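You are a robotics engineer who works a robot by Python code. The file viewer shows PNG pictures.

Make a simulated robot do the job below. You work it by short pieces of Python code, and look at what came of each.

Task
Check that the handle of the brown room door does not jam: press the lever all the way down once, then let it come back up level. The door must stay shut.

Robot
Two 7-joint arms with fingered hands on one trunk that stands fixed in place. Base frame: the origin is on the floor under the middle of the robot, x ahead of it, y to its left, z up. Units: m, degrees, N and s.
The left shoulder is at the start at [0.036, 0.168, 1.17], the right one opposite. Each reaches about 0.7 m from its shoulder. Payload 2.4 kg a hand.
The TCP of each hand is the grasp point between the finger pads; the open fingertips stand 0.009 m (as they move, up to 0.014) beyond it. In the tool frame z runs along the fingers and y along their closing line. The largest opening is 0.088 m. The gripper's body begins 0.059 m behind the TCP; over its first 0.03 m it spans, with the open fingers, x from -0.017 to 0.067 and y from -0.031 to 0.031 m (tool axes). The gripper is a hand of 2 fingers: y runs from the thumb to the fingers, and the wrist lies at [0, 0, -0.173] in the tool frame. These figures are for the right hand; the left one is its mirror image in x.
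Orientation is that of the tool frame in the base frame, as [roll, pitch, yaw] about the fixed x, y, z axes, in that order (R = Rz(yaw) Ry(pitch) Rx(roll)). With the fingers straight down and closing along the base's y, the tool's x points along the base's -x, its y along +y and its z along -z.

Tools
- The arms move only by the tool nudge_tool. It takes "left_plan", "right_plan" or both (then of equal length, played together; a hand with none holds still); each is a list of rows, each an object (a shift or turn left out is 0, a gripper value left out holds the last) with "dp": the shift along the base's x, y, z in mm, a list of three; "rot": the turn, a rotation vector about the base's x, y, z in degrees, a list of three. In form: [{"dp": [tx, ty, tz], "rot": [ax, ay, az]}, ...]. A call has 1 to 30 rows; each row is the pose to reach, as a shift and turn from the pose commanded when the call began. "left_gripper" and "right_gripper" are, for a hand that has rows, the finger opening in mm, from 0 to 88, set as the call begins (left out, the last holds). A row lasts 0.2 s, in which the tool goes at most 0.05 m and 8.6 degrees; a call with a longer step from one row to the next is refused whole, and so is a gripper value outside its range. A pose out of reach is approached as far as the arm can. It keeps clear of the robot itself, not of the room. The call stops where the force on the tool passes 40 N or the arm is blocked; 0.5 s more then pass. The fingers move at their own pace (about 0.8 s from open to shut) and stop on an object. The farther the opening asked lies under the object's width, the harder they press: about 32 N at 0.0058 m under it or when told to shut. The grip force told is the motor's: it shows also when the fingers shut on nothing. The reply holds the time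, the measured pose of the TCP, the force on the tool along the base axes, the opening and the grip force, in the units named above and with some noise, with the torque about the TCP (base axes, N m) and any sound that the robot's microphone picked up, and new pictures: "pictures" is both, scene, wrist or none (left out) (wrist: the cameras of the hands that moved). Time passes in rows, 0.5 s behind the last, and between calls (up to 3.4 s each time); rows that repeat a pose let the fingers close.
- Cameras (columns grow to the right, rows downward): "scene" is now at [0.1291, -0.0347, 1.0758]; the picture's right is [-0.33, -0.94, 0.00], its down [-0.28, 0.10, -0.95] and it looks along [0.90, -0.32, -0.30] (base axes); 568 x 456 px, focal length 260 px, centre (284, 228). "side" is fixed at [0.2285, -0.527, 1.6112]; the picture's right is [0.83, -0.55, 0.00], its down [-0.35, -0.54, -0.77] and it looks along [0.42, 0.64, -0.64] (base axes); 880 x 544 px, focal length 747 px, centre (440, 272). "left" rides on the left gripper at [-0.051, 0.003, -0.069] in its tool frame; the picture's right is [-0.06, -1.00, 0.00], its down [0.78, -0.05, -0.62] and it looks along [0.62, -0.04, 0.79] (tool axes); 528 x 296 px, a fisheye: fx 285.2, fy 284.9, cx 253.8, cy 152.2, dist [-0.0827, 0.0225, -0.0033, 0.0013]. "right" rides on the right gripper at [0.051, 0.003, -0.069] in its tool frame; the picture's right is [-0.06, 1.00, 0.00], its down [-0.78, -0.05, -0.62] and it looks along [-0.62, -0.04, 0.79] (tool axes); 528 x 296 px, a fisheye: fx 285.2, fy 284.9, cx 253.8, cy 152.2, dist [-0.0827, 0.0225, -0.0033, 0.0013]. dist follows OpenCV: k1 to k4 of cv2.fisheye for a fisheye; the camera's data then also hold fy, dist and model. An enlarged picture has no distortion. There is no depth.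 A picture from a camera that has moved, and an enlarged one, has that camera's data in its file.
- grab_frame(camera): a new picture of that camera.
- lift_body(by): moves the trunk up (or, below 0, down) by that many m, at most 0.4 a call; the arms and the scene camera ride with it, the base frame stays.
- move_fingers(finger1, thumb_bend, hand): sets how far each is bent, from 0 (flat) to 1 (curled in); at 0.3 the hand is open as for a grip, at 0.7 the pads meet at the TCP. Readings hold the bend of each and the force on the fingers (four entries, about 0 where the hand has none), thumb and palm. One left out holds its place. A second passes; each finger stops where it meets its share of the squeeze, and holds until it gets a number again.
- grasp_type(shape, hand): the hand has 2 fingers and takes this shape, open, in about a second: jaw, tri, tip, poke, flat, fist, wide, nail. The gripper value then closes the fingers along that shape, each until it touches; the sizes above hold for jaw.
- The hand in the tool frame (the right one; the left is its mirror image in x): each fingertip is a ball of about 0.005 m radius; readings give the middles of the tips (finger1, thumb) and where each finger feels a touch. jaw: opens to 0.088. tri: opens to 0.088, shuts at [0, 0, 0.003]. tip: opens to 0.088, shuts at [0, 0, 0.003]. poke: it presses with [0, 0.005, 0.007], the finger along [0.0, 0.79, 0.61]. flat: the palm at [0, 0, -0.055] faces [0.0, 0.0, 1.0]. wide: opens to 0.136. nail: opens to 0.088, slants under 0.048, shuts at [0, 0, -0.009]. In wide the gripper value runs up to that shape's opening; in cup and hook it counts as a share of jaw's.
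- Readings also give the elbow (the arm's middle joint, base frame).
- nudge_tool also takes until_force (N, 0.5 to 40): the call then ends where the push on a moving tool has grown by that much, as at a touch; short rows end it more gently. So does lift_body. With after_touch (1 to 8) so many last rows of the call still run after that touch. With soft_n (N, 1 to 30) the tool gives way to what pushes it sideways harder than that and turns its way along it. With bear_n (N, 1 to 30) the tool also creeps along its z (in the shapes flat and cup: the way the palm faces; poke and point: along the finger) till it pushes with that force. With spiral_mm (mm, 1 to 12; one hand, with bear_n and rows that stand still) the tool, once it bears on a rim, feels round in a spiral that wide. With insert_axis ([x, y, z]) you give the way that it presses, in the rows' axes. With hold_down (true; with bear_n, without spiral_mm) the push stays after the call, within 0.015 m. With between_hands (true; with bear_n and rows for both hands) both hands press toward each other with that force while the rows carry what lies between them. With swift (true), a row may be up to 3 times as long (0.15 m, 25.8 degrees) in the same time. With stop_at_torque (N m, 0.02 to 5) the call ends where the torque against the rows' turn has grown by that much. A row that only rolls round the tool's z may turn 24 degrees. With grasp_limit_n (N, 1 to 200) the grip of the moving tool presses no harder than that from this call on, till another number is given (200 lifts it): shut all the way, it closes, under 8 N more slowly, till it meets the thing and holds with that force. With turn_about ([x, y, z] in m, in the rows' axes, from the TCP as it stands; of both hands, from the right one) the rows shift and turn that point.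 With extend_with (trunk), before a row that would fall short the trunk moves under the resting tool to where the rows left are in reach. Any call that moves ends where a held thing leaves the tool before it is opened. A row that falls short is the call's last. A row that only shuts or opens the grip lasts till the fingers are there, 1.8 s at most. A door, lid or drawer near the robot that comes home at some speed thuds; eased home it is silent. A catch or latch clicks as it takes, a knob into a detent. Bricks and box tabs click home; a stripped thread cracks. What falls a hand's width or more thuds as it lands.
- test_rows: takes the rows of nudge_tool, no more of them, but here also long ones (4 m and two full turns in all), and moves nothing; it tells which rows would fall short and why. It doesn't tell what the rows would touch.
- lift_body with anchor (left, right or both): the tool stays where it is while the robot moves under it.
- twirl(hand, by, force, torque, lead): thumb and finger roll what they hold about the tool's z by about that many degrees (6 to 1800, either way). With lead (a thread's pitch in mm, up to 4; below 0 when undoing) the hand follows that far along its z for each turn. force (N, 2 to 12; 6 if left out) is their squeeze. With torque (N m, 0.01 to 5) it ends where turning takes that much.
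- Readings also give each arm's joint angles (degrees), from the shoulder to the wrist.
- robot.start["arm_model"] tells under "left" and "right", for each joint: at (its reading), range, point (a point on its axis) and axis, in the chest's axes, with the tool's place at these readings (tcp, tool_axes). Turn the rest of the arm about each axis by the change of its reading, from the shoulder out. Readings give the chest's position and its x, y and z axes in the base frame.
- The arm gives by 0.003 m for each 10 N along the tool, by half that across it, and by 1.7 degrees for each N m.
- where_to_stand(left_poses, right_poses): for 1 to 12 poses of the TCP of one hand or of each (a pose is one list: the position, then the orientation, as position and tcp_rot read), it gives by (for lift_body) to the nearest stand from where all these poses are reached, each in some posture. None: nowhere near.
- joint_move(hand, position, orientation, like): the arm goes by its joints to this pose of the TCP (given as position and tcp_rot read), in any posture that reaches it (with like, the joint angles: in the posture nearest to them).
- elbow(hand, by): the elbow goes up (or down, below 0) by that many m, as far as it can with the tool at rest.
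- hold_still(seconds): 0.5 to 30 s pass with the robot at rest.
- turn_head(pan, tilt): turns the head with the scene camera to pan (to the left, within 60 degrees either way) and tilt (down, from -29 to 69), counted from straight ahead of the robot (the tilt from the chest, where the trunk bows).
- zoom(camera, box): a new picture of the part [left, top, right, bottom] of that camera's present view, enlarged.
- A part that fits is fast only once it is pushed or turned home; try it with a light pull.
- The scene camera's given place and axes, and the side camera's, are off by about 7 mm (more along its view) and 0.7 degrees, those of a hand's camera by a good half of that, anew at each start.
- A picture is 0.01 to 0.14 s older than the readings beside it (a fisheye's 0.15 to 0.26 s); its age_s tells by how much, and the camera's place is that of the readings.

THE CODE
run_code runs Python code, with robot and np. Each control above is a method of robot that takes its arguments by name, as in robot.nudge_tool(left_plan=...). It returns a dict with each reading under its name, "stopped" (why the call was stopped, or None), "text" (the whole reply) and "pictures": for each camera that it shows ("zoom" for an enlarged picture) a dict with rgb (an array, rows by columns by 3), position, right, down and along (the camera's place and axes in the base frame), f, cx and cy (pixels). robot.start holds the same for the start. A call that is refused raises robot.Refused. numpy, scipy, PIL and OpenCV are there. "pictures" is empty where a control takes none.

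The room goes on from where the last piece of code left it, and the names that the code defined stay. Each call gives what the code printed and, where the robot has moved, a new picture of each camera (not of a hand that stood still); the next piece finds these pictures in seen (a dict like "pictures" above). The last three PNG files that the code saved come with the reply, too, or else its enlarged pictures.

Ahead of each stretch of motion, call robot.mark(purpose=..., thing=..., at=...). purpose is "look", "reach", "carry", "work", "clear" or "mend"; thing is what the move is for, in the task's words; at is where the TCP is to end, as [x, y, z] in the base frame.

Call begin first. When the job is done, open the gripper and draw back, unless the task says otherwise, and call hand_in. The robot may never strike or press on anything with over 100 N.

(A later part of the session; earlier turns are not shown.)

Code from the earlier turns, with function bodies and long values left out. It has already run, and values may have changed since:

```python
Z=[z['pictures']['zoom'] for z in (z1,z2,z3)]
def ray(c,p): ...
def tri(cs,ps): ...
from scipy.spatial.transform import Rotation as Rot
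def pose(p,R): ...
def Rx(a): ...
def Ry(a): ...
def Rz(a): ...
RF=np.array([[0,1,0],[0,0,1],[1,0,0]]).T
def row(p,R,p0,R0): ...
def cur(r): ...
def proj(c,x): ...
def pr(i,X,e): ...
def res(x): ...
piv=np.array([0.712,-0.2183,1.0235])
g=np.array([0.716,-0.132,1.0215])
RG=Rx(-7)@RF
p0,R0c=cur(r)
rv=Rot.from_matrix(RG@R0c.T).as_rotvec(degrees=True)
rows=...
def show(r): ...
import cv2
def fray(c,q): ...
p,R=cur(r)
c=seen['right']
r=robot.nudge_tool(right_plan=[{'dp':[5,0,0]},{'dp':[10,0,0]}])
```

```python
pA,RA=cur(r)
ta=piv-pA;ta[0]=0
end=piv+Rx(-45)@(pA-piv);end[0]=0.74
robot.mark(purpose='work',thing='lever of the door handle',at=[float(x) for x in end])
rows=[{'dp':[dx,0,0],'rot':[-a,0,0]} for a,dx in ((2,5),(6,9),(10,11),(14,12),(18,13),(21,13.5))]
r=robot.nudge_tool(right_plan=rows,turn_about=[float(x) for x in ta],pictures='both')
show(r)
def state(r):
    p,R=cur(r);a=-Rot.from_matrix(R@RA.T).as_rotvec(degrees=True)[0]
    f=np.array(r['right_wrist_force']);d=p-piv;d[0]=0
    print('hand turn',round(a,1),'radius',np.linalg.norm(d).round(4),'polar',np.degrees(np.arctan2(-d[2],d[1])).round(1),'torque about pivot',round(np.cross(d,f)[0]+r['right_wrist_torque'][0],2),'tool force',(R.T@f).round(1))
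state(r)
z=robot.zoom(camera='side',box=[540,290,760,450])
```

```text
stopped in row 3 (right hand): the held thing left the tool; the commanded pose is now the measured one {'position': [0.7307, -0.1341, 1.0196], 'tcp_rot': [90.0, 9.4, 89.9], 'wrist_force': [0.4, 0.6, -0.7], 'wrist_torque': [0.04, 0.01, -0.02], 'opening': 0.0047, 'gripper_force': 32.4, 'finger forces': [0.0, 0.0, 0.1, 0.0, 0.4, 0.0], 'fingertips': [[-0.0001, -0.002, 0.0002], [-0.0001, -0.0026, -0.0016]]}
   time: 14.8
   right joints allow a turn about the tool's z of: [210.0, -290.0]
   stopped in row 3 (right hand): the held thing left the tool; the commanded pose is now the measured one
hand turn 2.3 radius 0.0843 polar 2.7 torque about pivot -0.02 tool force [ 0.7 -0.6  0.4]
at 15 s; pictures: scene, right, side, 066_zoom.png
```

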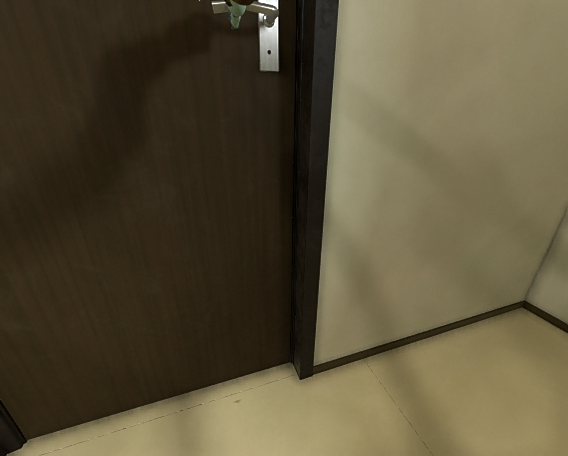

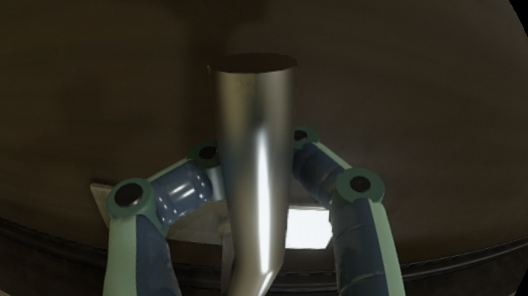

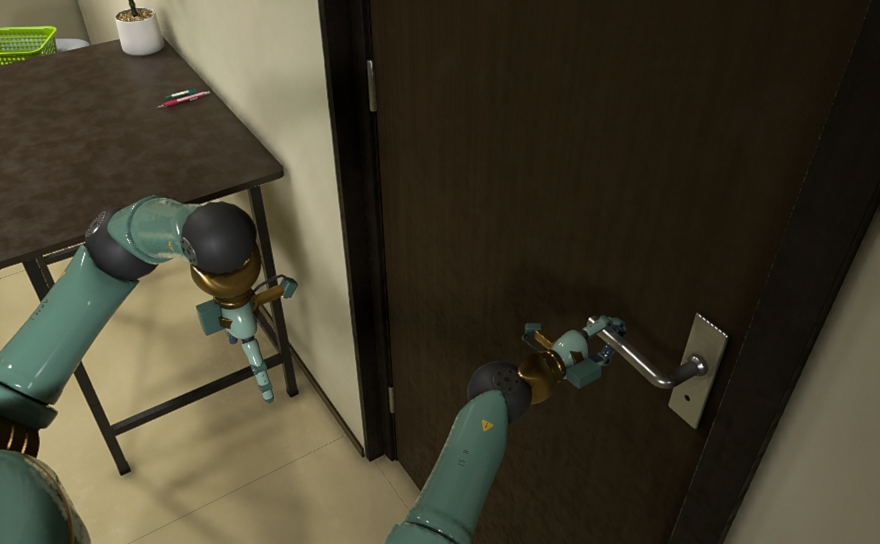

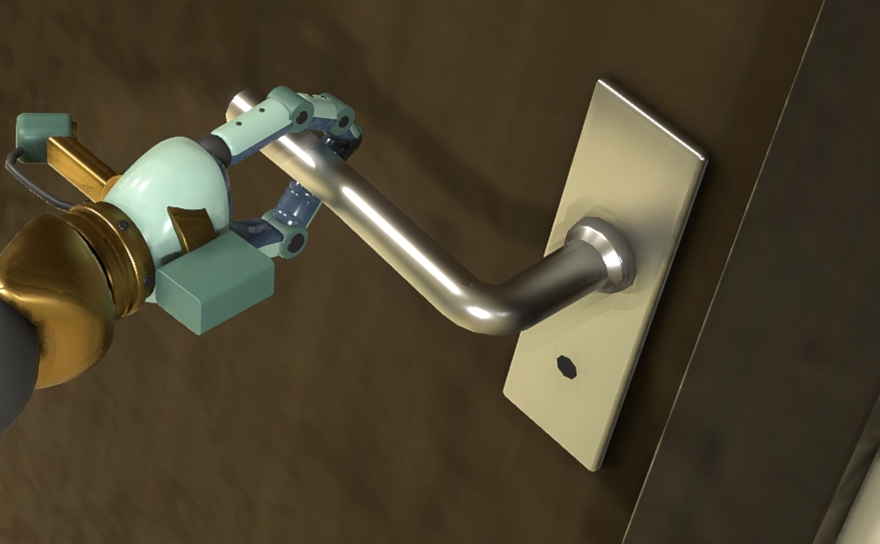

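```python
p,R=cur(r);ta=piv-p;ta[0]=0
robot.mark(purpose='work',thing='lever of the door handle',at=[float(x) for x in end])
rows=[{'dp':[dx,0,0],'rot':[-a,0,0]} for a,dx in ((2,4),(6,7),(10,8),(14,9),(18,9.5),(21,10))]
r=robot.nudge_tool(right_plan=rows,turn_about=[float(x) for x in ta],pictures='both')
show(r);state(r)
z=robot.zoom(camera='side',box=[540,290,760,450])
```

```text
None {'position': [0.7414, -0.1399, 0.9907], 'tcp_rot': [89.7, 30.4, 89.9], 'wrist_force': [-0.6, 1.4, 2.4], 'wrist_torque': [-0.01, 0.07, 0.0], 'opening': 0.0014, 'gripper_force': 32.1, 'finger forces': [2.4, 0.0, 0.0, 0.0, 0.0, 0.1], 'fingertips': [[-0.0006, 0.0027, 0.0021], [0.0008, 0.0017, -0.001]]}
   time: 16.4
   right joints allow a turn about the tool's z of: [250.0, -270.0]
hand turn 23.3 radius 0.085 polar 22.7 torque about pivot 0.22 tool force [-0.   2.8 -0.6]
at 16 s; pictures: scene, right, side, 069_zoom.png
```

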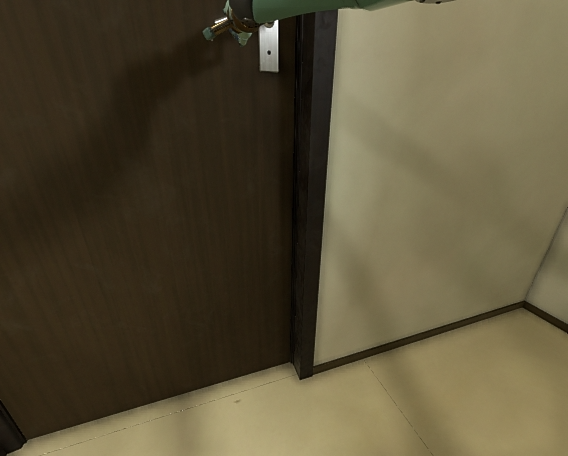

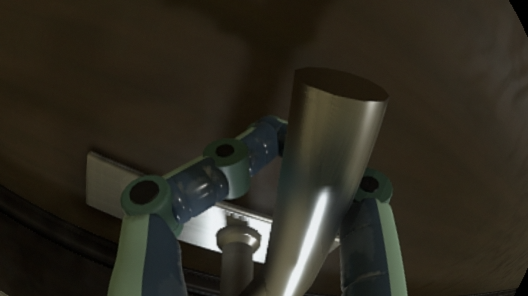

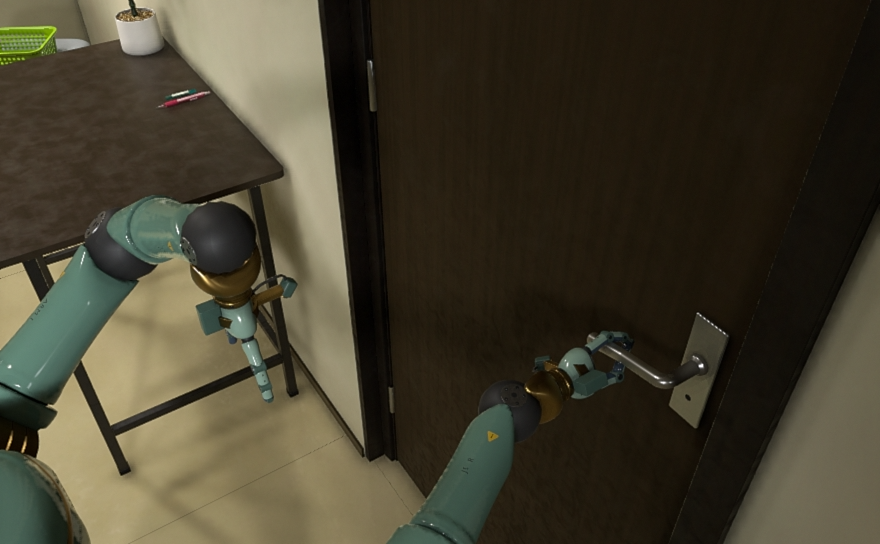

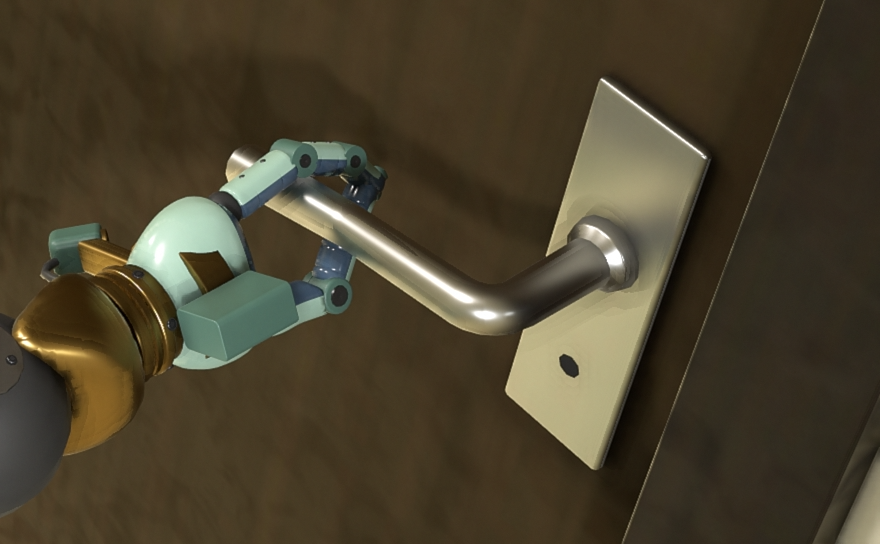

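```python
p,R=cur(r);ta=piv-p;ta[0]=0
angs=np.cumsum([2,2.5,2.5,2.5,2]+[1.5]*22)
rows=[{'dp':[float(min(2.5,a*0.08)),0,0],'rot':[float(-a),0,0]} for a in angs]
t=robot.test_rows(right_plan=[row(piv+Rx(-a)@(p-piv),Rx(-a)@R,p,R) for a in angs]);print(t['text'])
end=piv+Rx(-30)@(p-piv)
robot.mark(purpose='work',thing='lever of the door handle',at=[float(x) for x in end])
r=robot.nudge_tool(right_plan=rows,turn_about=[float(x) for x in ta],until_force=8,pictures='both')
show(r);state(r)
z=robot.zoom(camera='side',box=[540,290,760,450])
```

```text
every row is in reach
right fingertips at the last pose, as now bent (base frame): [[0.742, -0.183, 0.946], [0.738, -0.184, 0.946]]
stopped in row 19 (right hand): the force on the tool changed by as much as was asked; the commanded pose now lies on the row's line, as far along as the tool got {'position': [0.7426, -0.1631, 0.9596], 'tcp_rot': [90.2, 60.7, 89.9], 'wrist_force': [-1.4, 3.7, 3.4], 'wrist_torque': [0.01, 0.07, -0.04], 'opening': 0.0037, 'gripper_force': 31.9, 'finger forces': [5.0, 0.1, 0.1, 0.0, 0.1, 0.1], 'fingertips': [[-0.0001, 0.0059, 0.0023], [-0.0004, 0.0035, -0.0018]]}
   time: 20.7
   right joints allow a turn about the tool's z of: [360.0, -250.0]
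   stopped in row 19 (right hand): the force on the tool changed by as much as was asked; the commanded pose now lies on the row's line, as far along as the tool got
hand turn 53.6 radius 0.0844 polar 49.2 torque about pivot 0.43 tool force [-1.2  4.9 -1.4]
at 21 s; pictures: scene, right, side, 073_zoom.png
```

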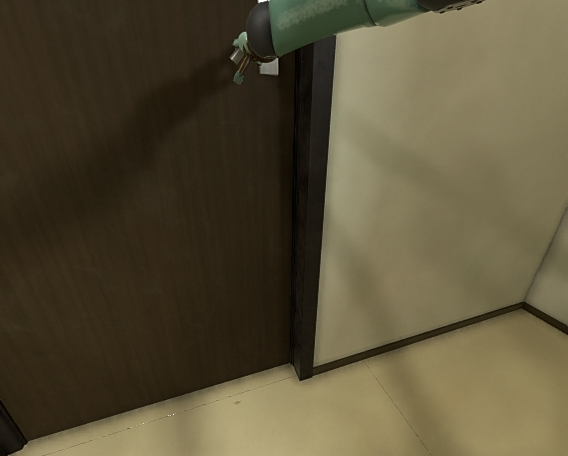

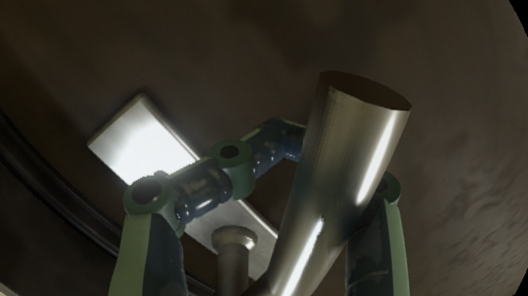

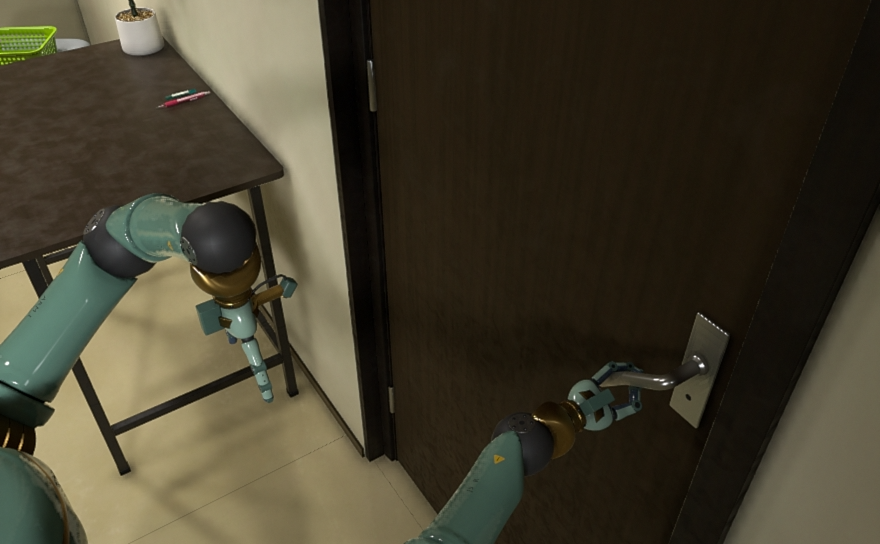

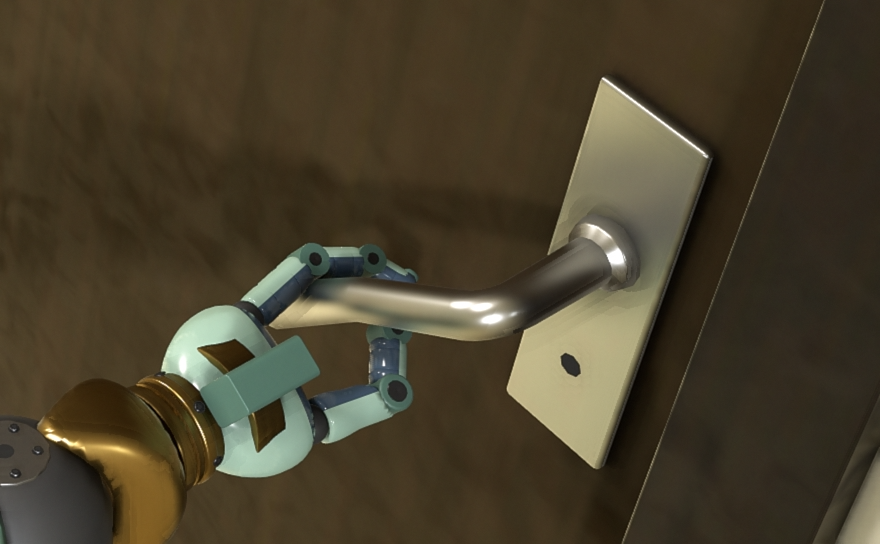

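```python
zb=z['pictures']['zoom']
p,R=cur(r);ta=piv-p;ta[0]=0
rows=[{'dp':[0,0,0],'rot':[-a,0,0]} for a in (1.2,2.4,3.6,4.5)]
robot.mark(purpose='work',thing='lever of the door handle',at=[float(x) for x in piv+Rx(-4.5)@(p-piv)])
r=robot.nudge_tool(right_plan=rows,turn_about=[float(x) for x in ta],until_force=18,pictures='both')
show(r);state(r)
z=robot.zoom(camera='side',box=[540,290,760,450])
from PIL import Image
za=z['pictures']['zoom']
Image.fromarray(np.vstack([cv2.resize(c['rgb'][220:380,240:640],None,fx=2,fy=2,interpolation=cv2.INTER_CUBIC) for c in (zb,za)])).save('cmp.png')
```

```text
None {'position': [0.7418, -0.1653, 0.9597], 'tcp_rot': [91.0, 65.5, 90.8], 'wrist_force': [-1.0, 9.3, 12.3], 'wrist_torque': [0.18, 0.38, -0.23], 'opening': 0.0052, 'gripper_force': 32.2, 'finger forces': [14.8, 0.1, 0.2, 0.1, 0.0, 0.0], 'fingertips': [[0.0002, 0.0057, 0.002], [-0.0003, 0.0045, -0.0027]]}
   time: 22.0
   right joints allow a turn about the tool's z of: [360.0, -250.0]
hand turn 58.4 radius 0.0829 polar 50.3 torque about pivot 1.43 tool force [-7.3 13.6 -1.1]
at 22 s; pictures: scene, right, side, cmp.png
```

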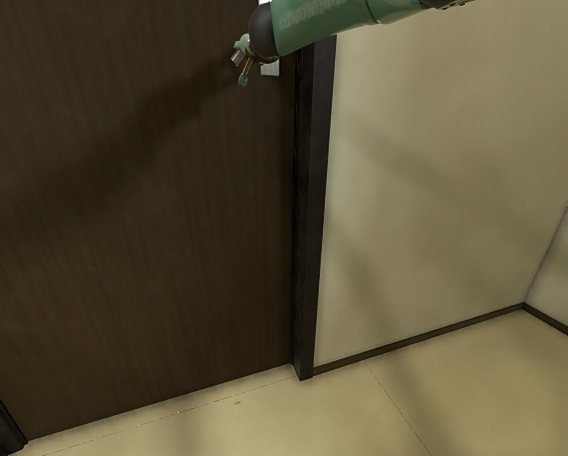

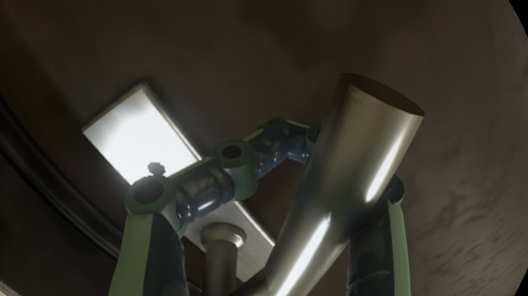

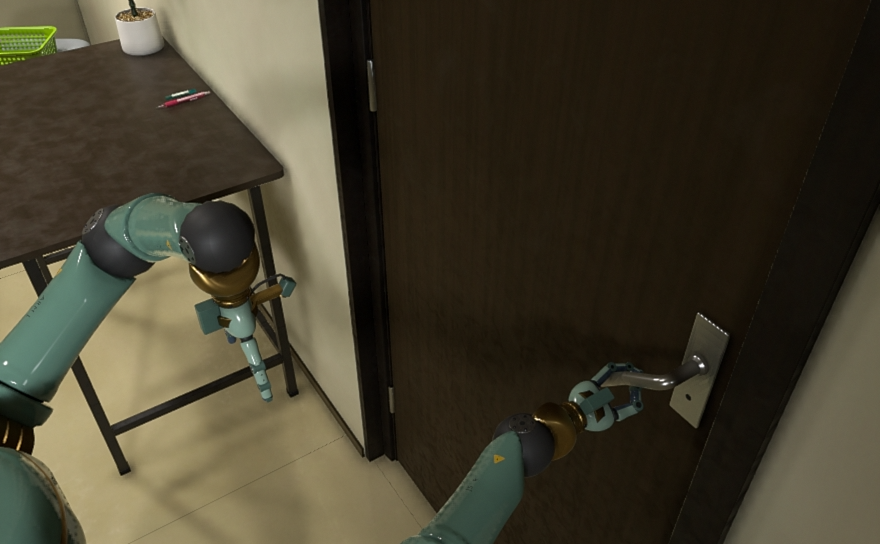

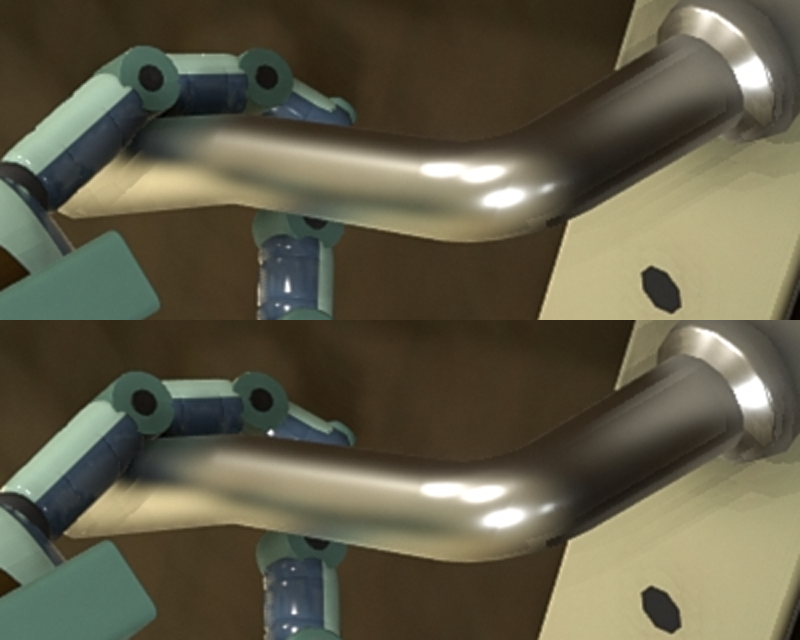

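```python
pc=piv+Rx(-4.5)@(p-piv)
ta=piv-pc;ta[0]=0
rows=[{'dp':[0,0,0],'rot':[a,0,0]} for a in (3,8,14,20,26,32,37,42,46,49,51)]
robot.mark(purpose='work',thing='lever of the door handle',at=[float(x) for x in piv+Rx(51)@(pc-piv)])
r=robot.nudge_tool(right_plan=rows,turn_about=[float(x) for x in ta],pictures='both')
show(r);state(r)
z=robot.zoom(camera='side',box=[570,290,750,440])
```

```text
None {'position': [0.7427, -0.1357, 1.0169], 'tcp_rot': [90.0, 14.7, 89.8], 'wrist_force': [-0.5, -0.4, 0.0], 'wrist_torque': [0.01, -0.03, 0.0], 'opening': 0.0046, 'gripper_force': 32.2, 'finger forces': [0.1, 0.0, 0.0, 0.0, 0.0, 0.1], 'fingertips': [[0.0002, 0.0057, 0.002], [-0.0003, 0.0045, -0.0027]]}
   time: 24.5
   right joints allow a turn about the tool's z of: [240.0, -280.0]
   heard: thud
hand turn 7.6 radius 0.0829 polar 4.6 torque about pivot 0.01 tool force [-0.4 -0.1 -0.5]
at 25 s; pictures: scene, right, side, 079_zoom.png
```

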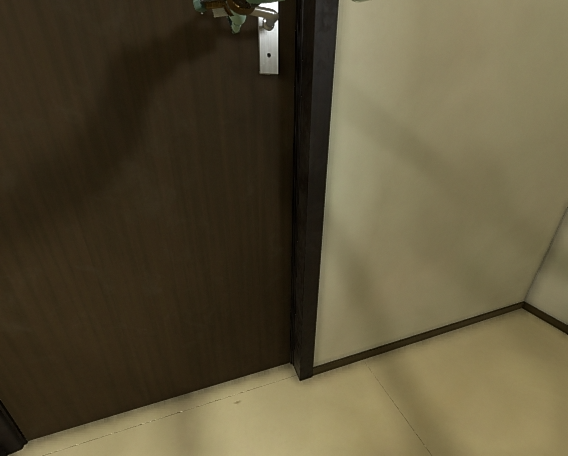

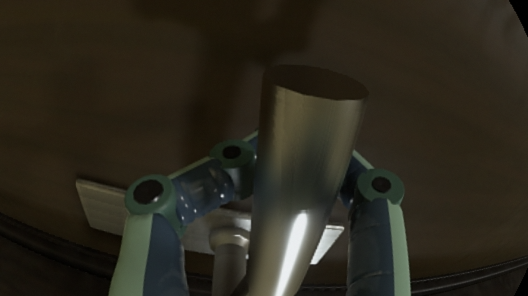

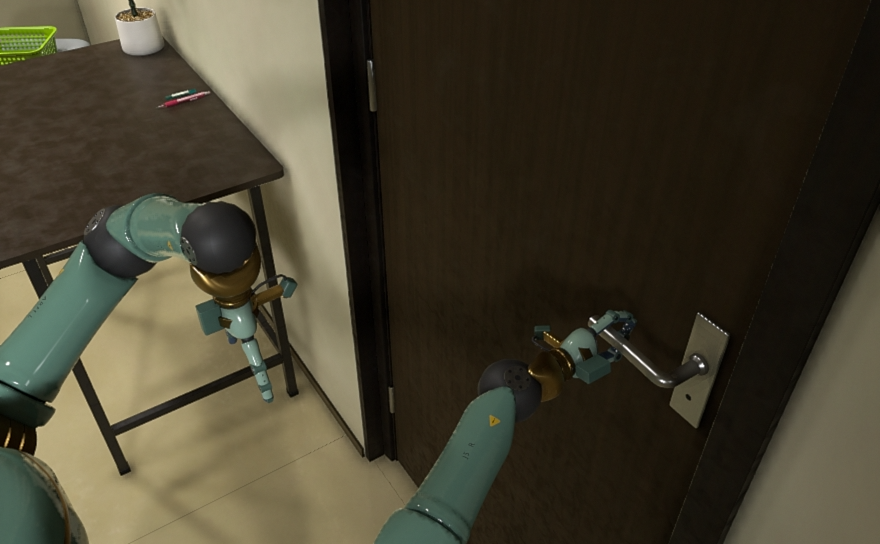

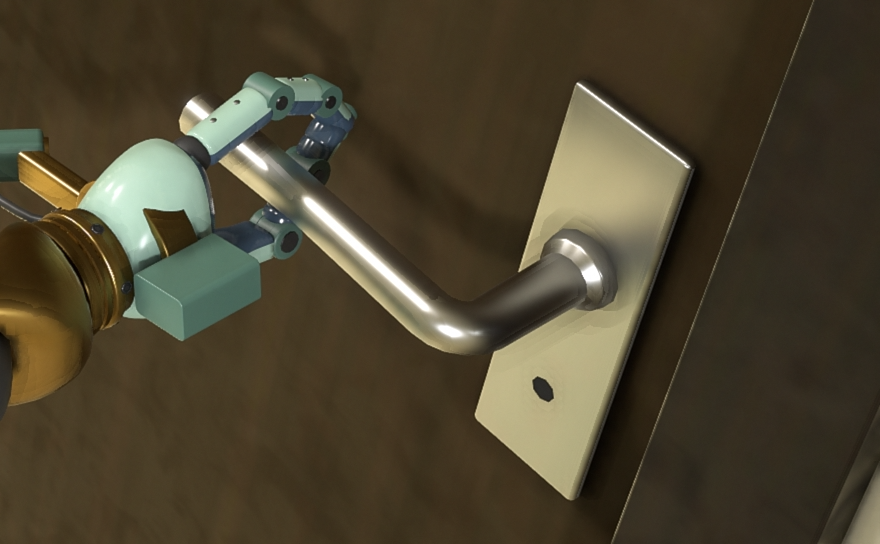

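```python
p,R=cur(r)
robot.mark(purpose='clear',thing='lever of the door handle',at=[float(x) for x in p+[-0.16,0,0.004]])
rows=[{'dp':[0,0,0]}]+[{'dp':[-dx,0,dz]} for dx,dz in ((8,2),(28,4),(60,4),(100,4),(135,4),(160,4))]
r=robot.nudge_tool(right_plan=rows,right_gripper=70,pictures='both')
show(r)
z=robot.zoom(camera='side',box=[570,290,750,440])
a=z['pictures']['zoom']['rgb'];b=Z[1]['rgb']
Image.fromarray(np.vstack([a,np.clip(np.abs(a.astype(int)-b)*3,0,255).astype(np.uint8)])).save('final.png')
```

```text
None {'position': [0.5829, -0.1353, 1.0225], 'tcp_rot': [90.0, 14.8, 89.8], 'wrist_force': [0.4, -0.7, 0.0], 'wrist_torque': [0.04, 0.02, 0.03], 'opening': 0.0693, 'gripper_force': 0.1, 'finger forces': [0.1, 0.1, 0.0, 0.0, 0.0, 0.0], 'fingertips': [[-0.0005, 0.0406, 0.0027], [-0.0001, -0.0411, 0.002]]}
   time: 28.0
   right joints allow a turn about the tool's z of: [200.0, -280.0]
at 28 s; pictures: scene, right, side, final.png
```

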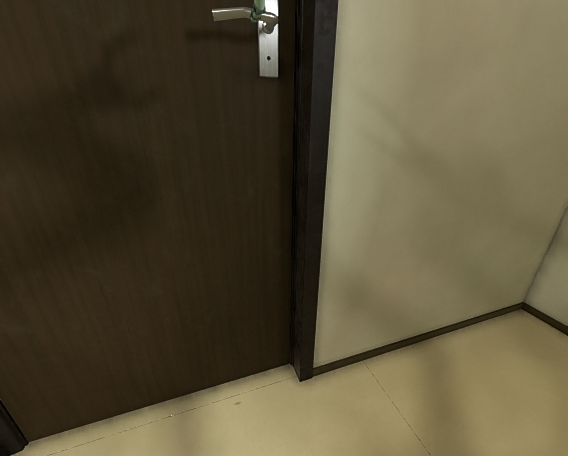

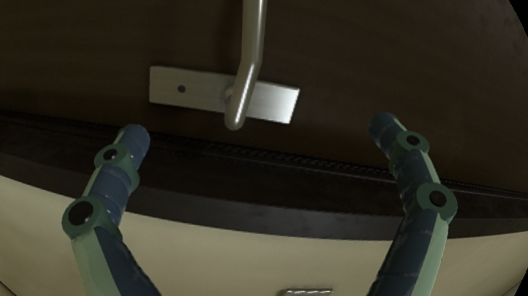

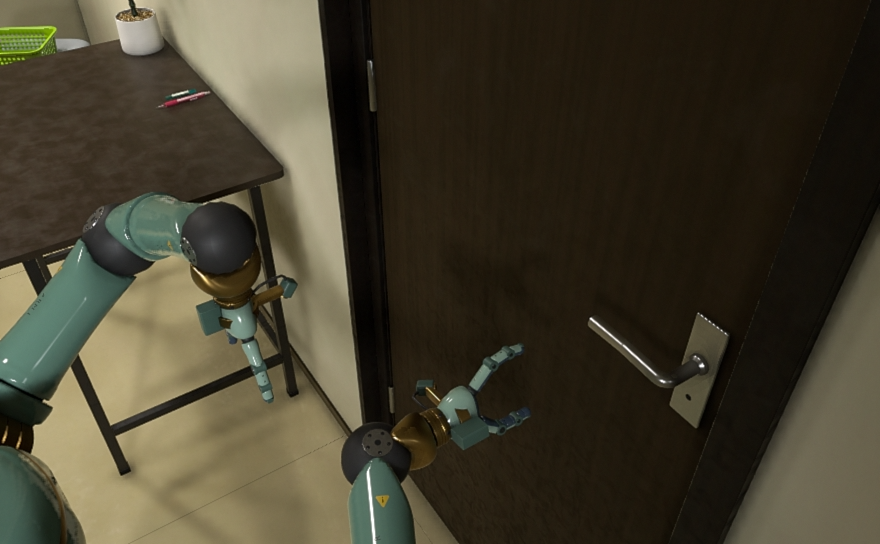

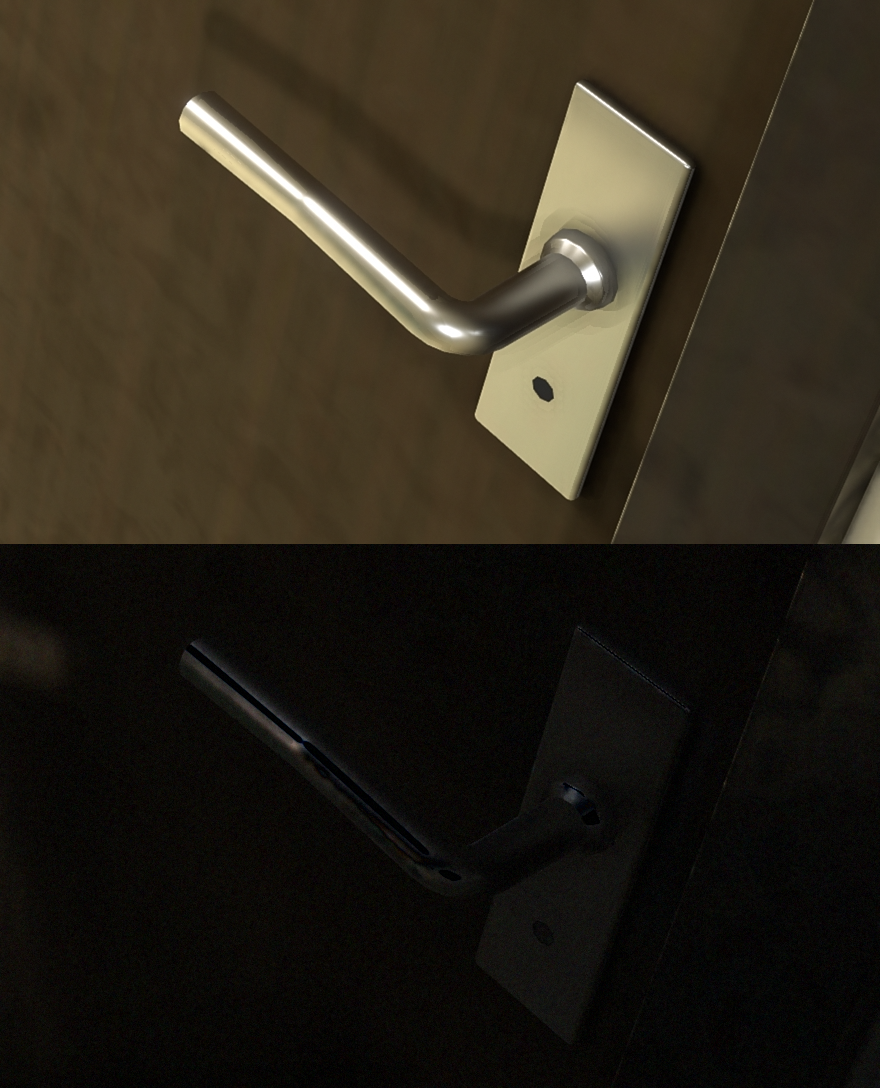

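Request:
hand_in()

```text
Handed in.
```

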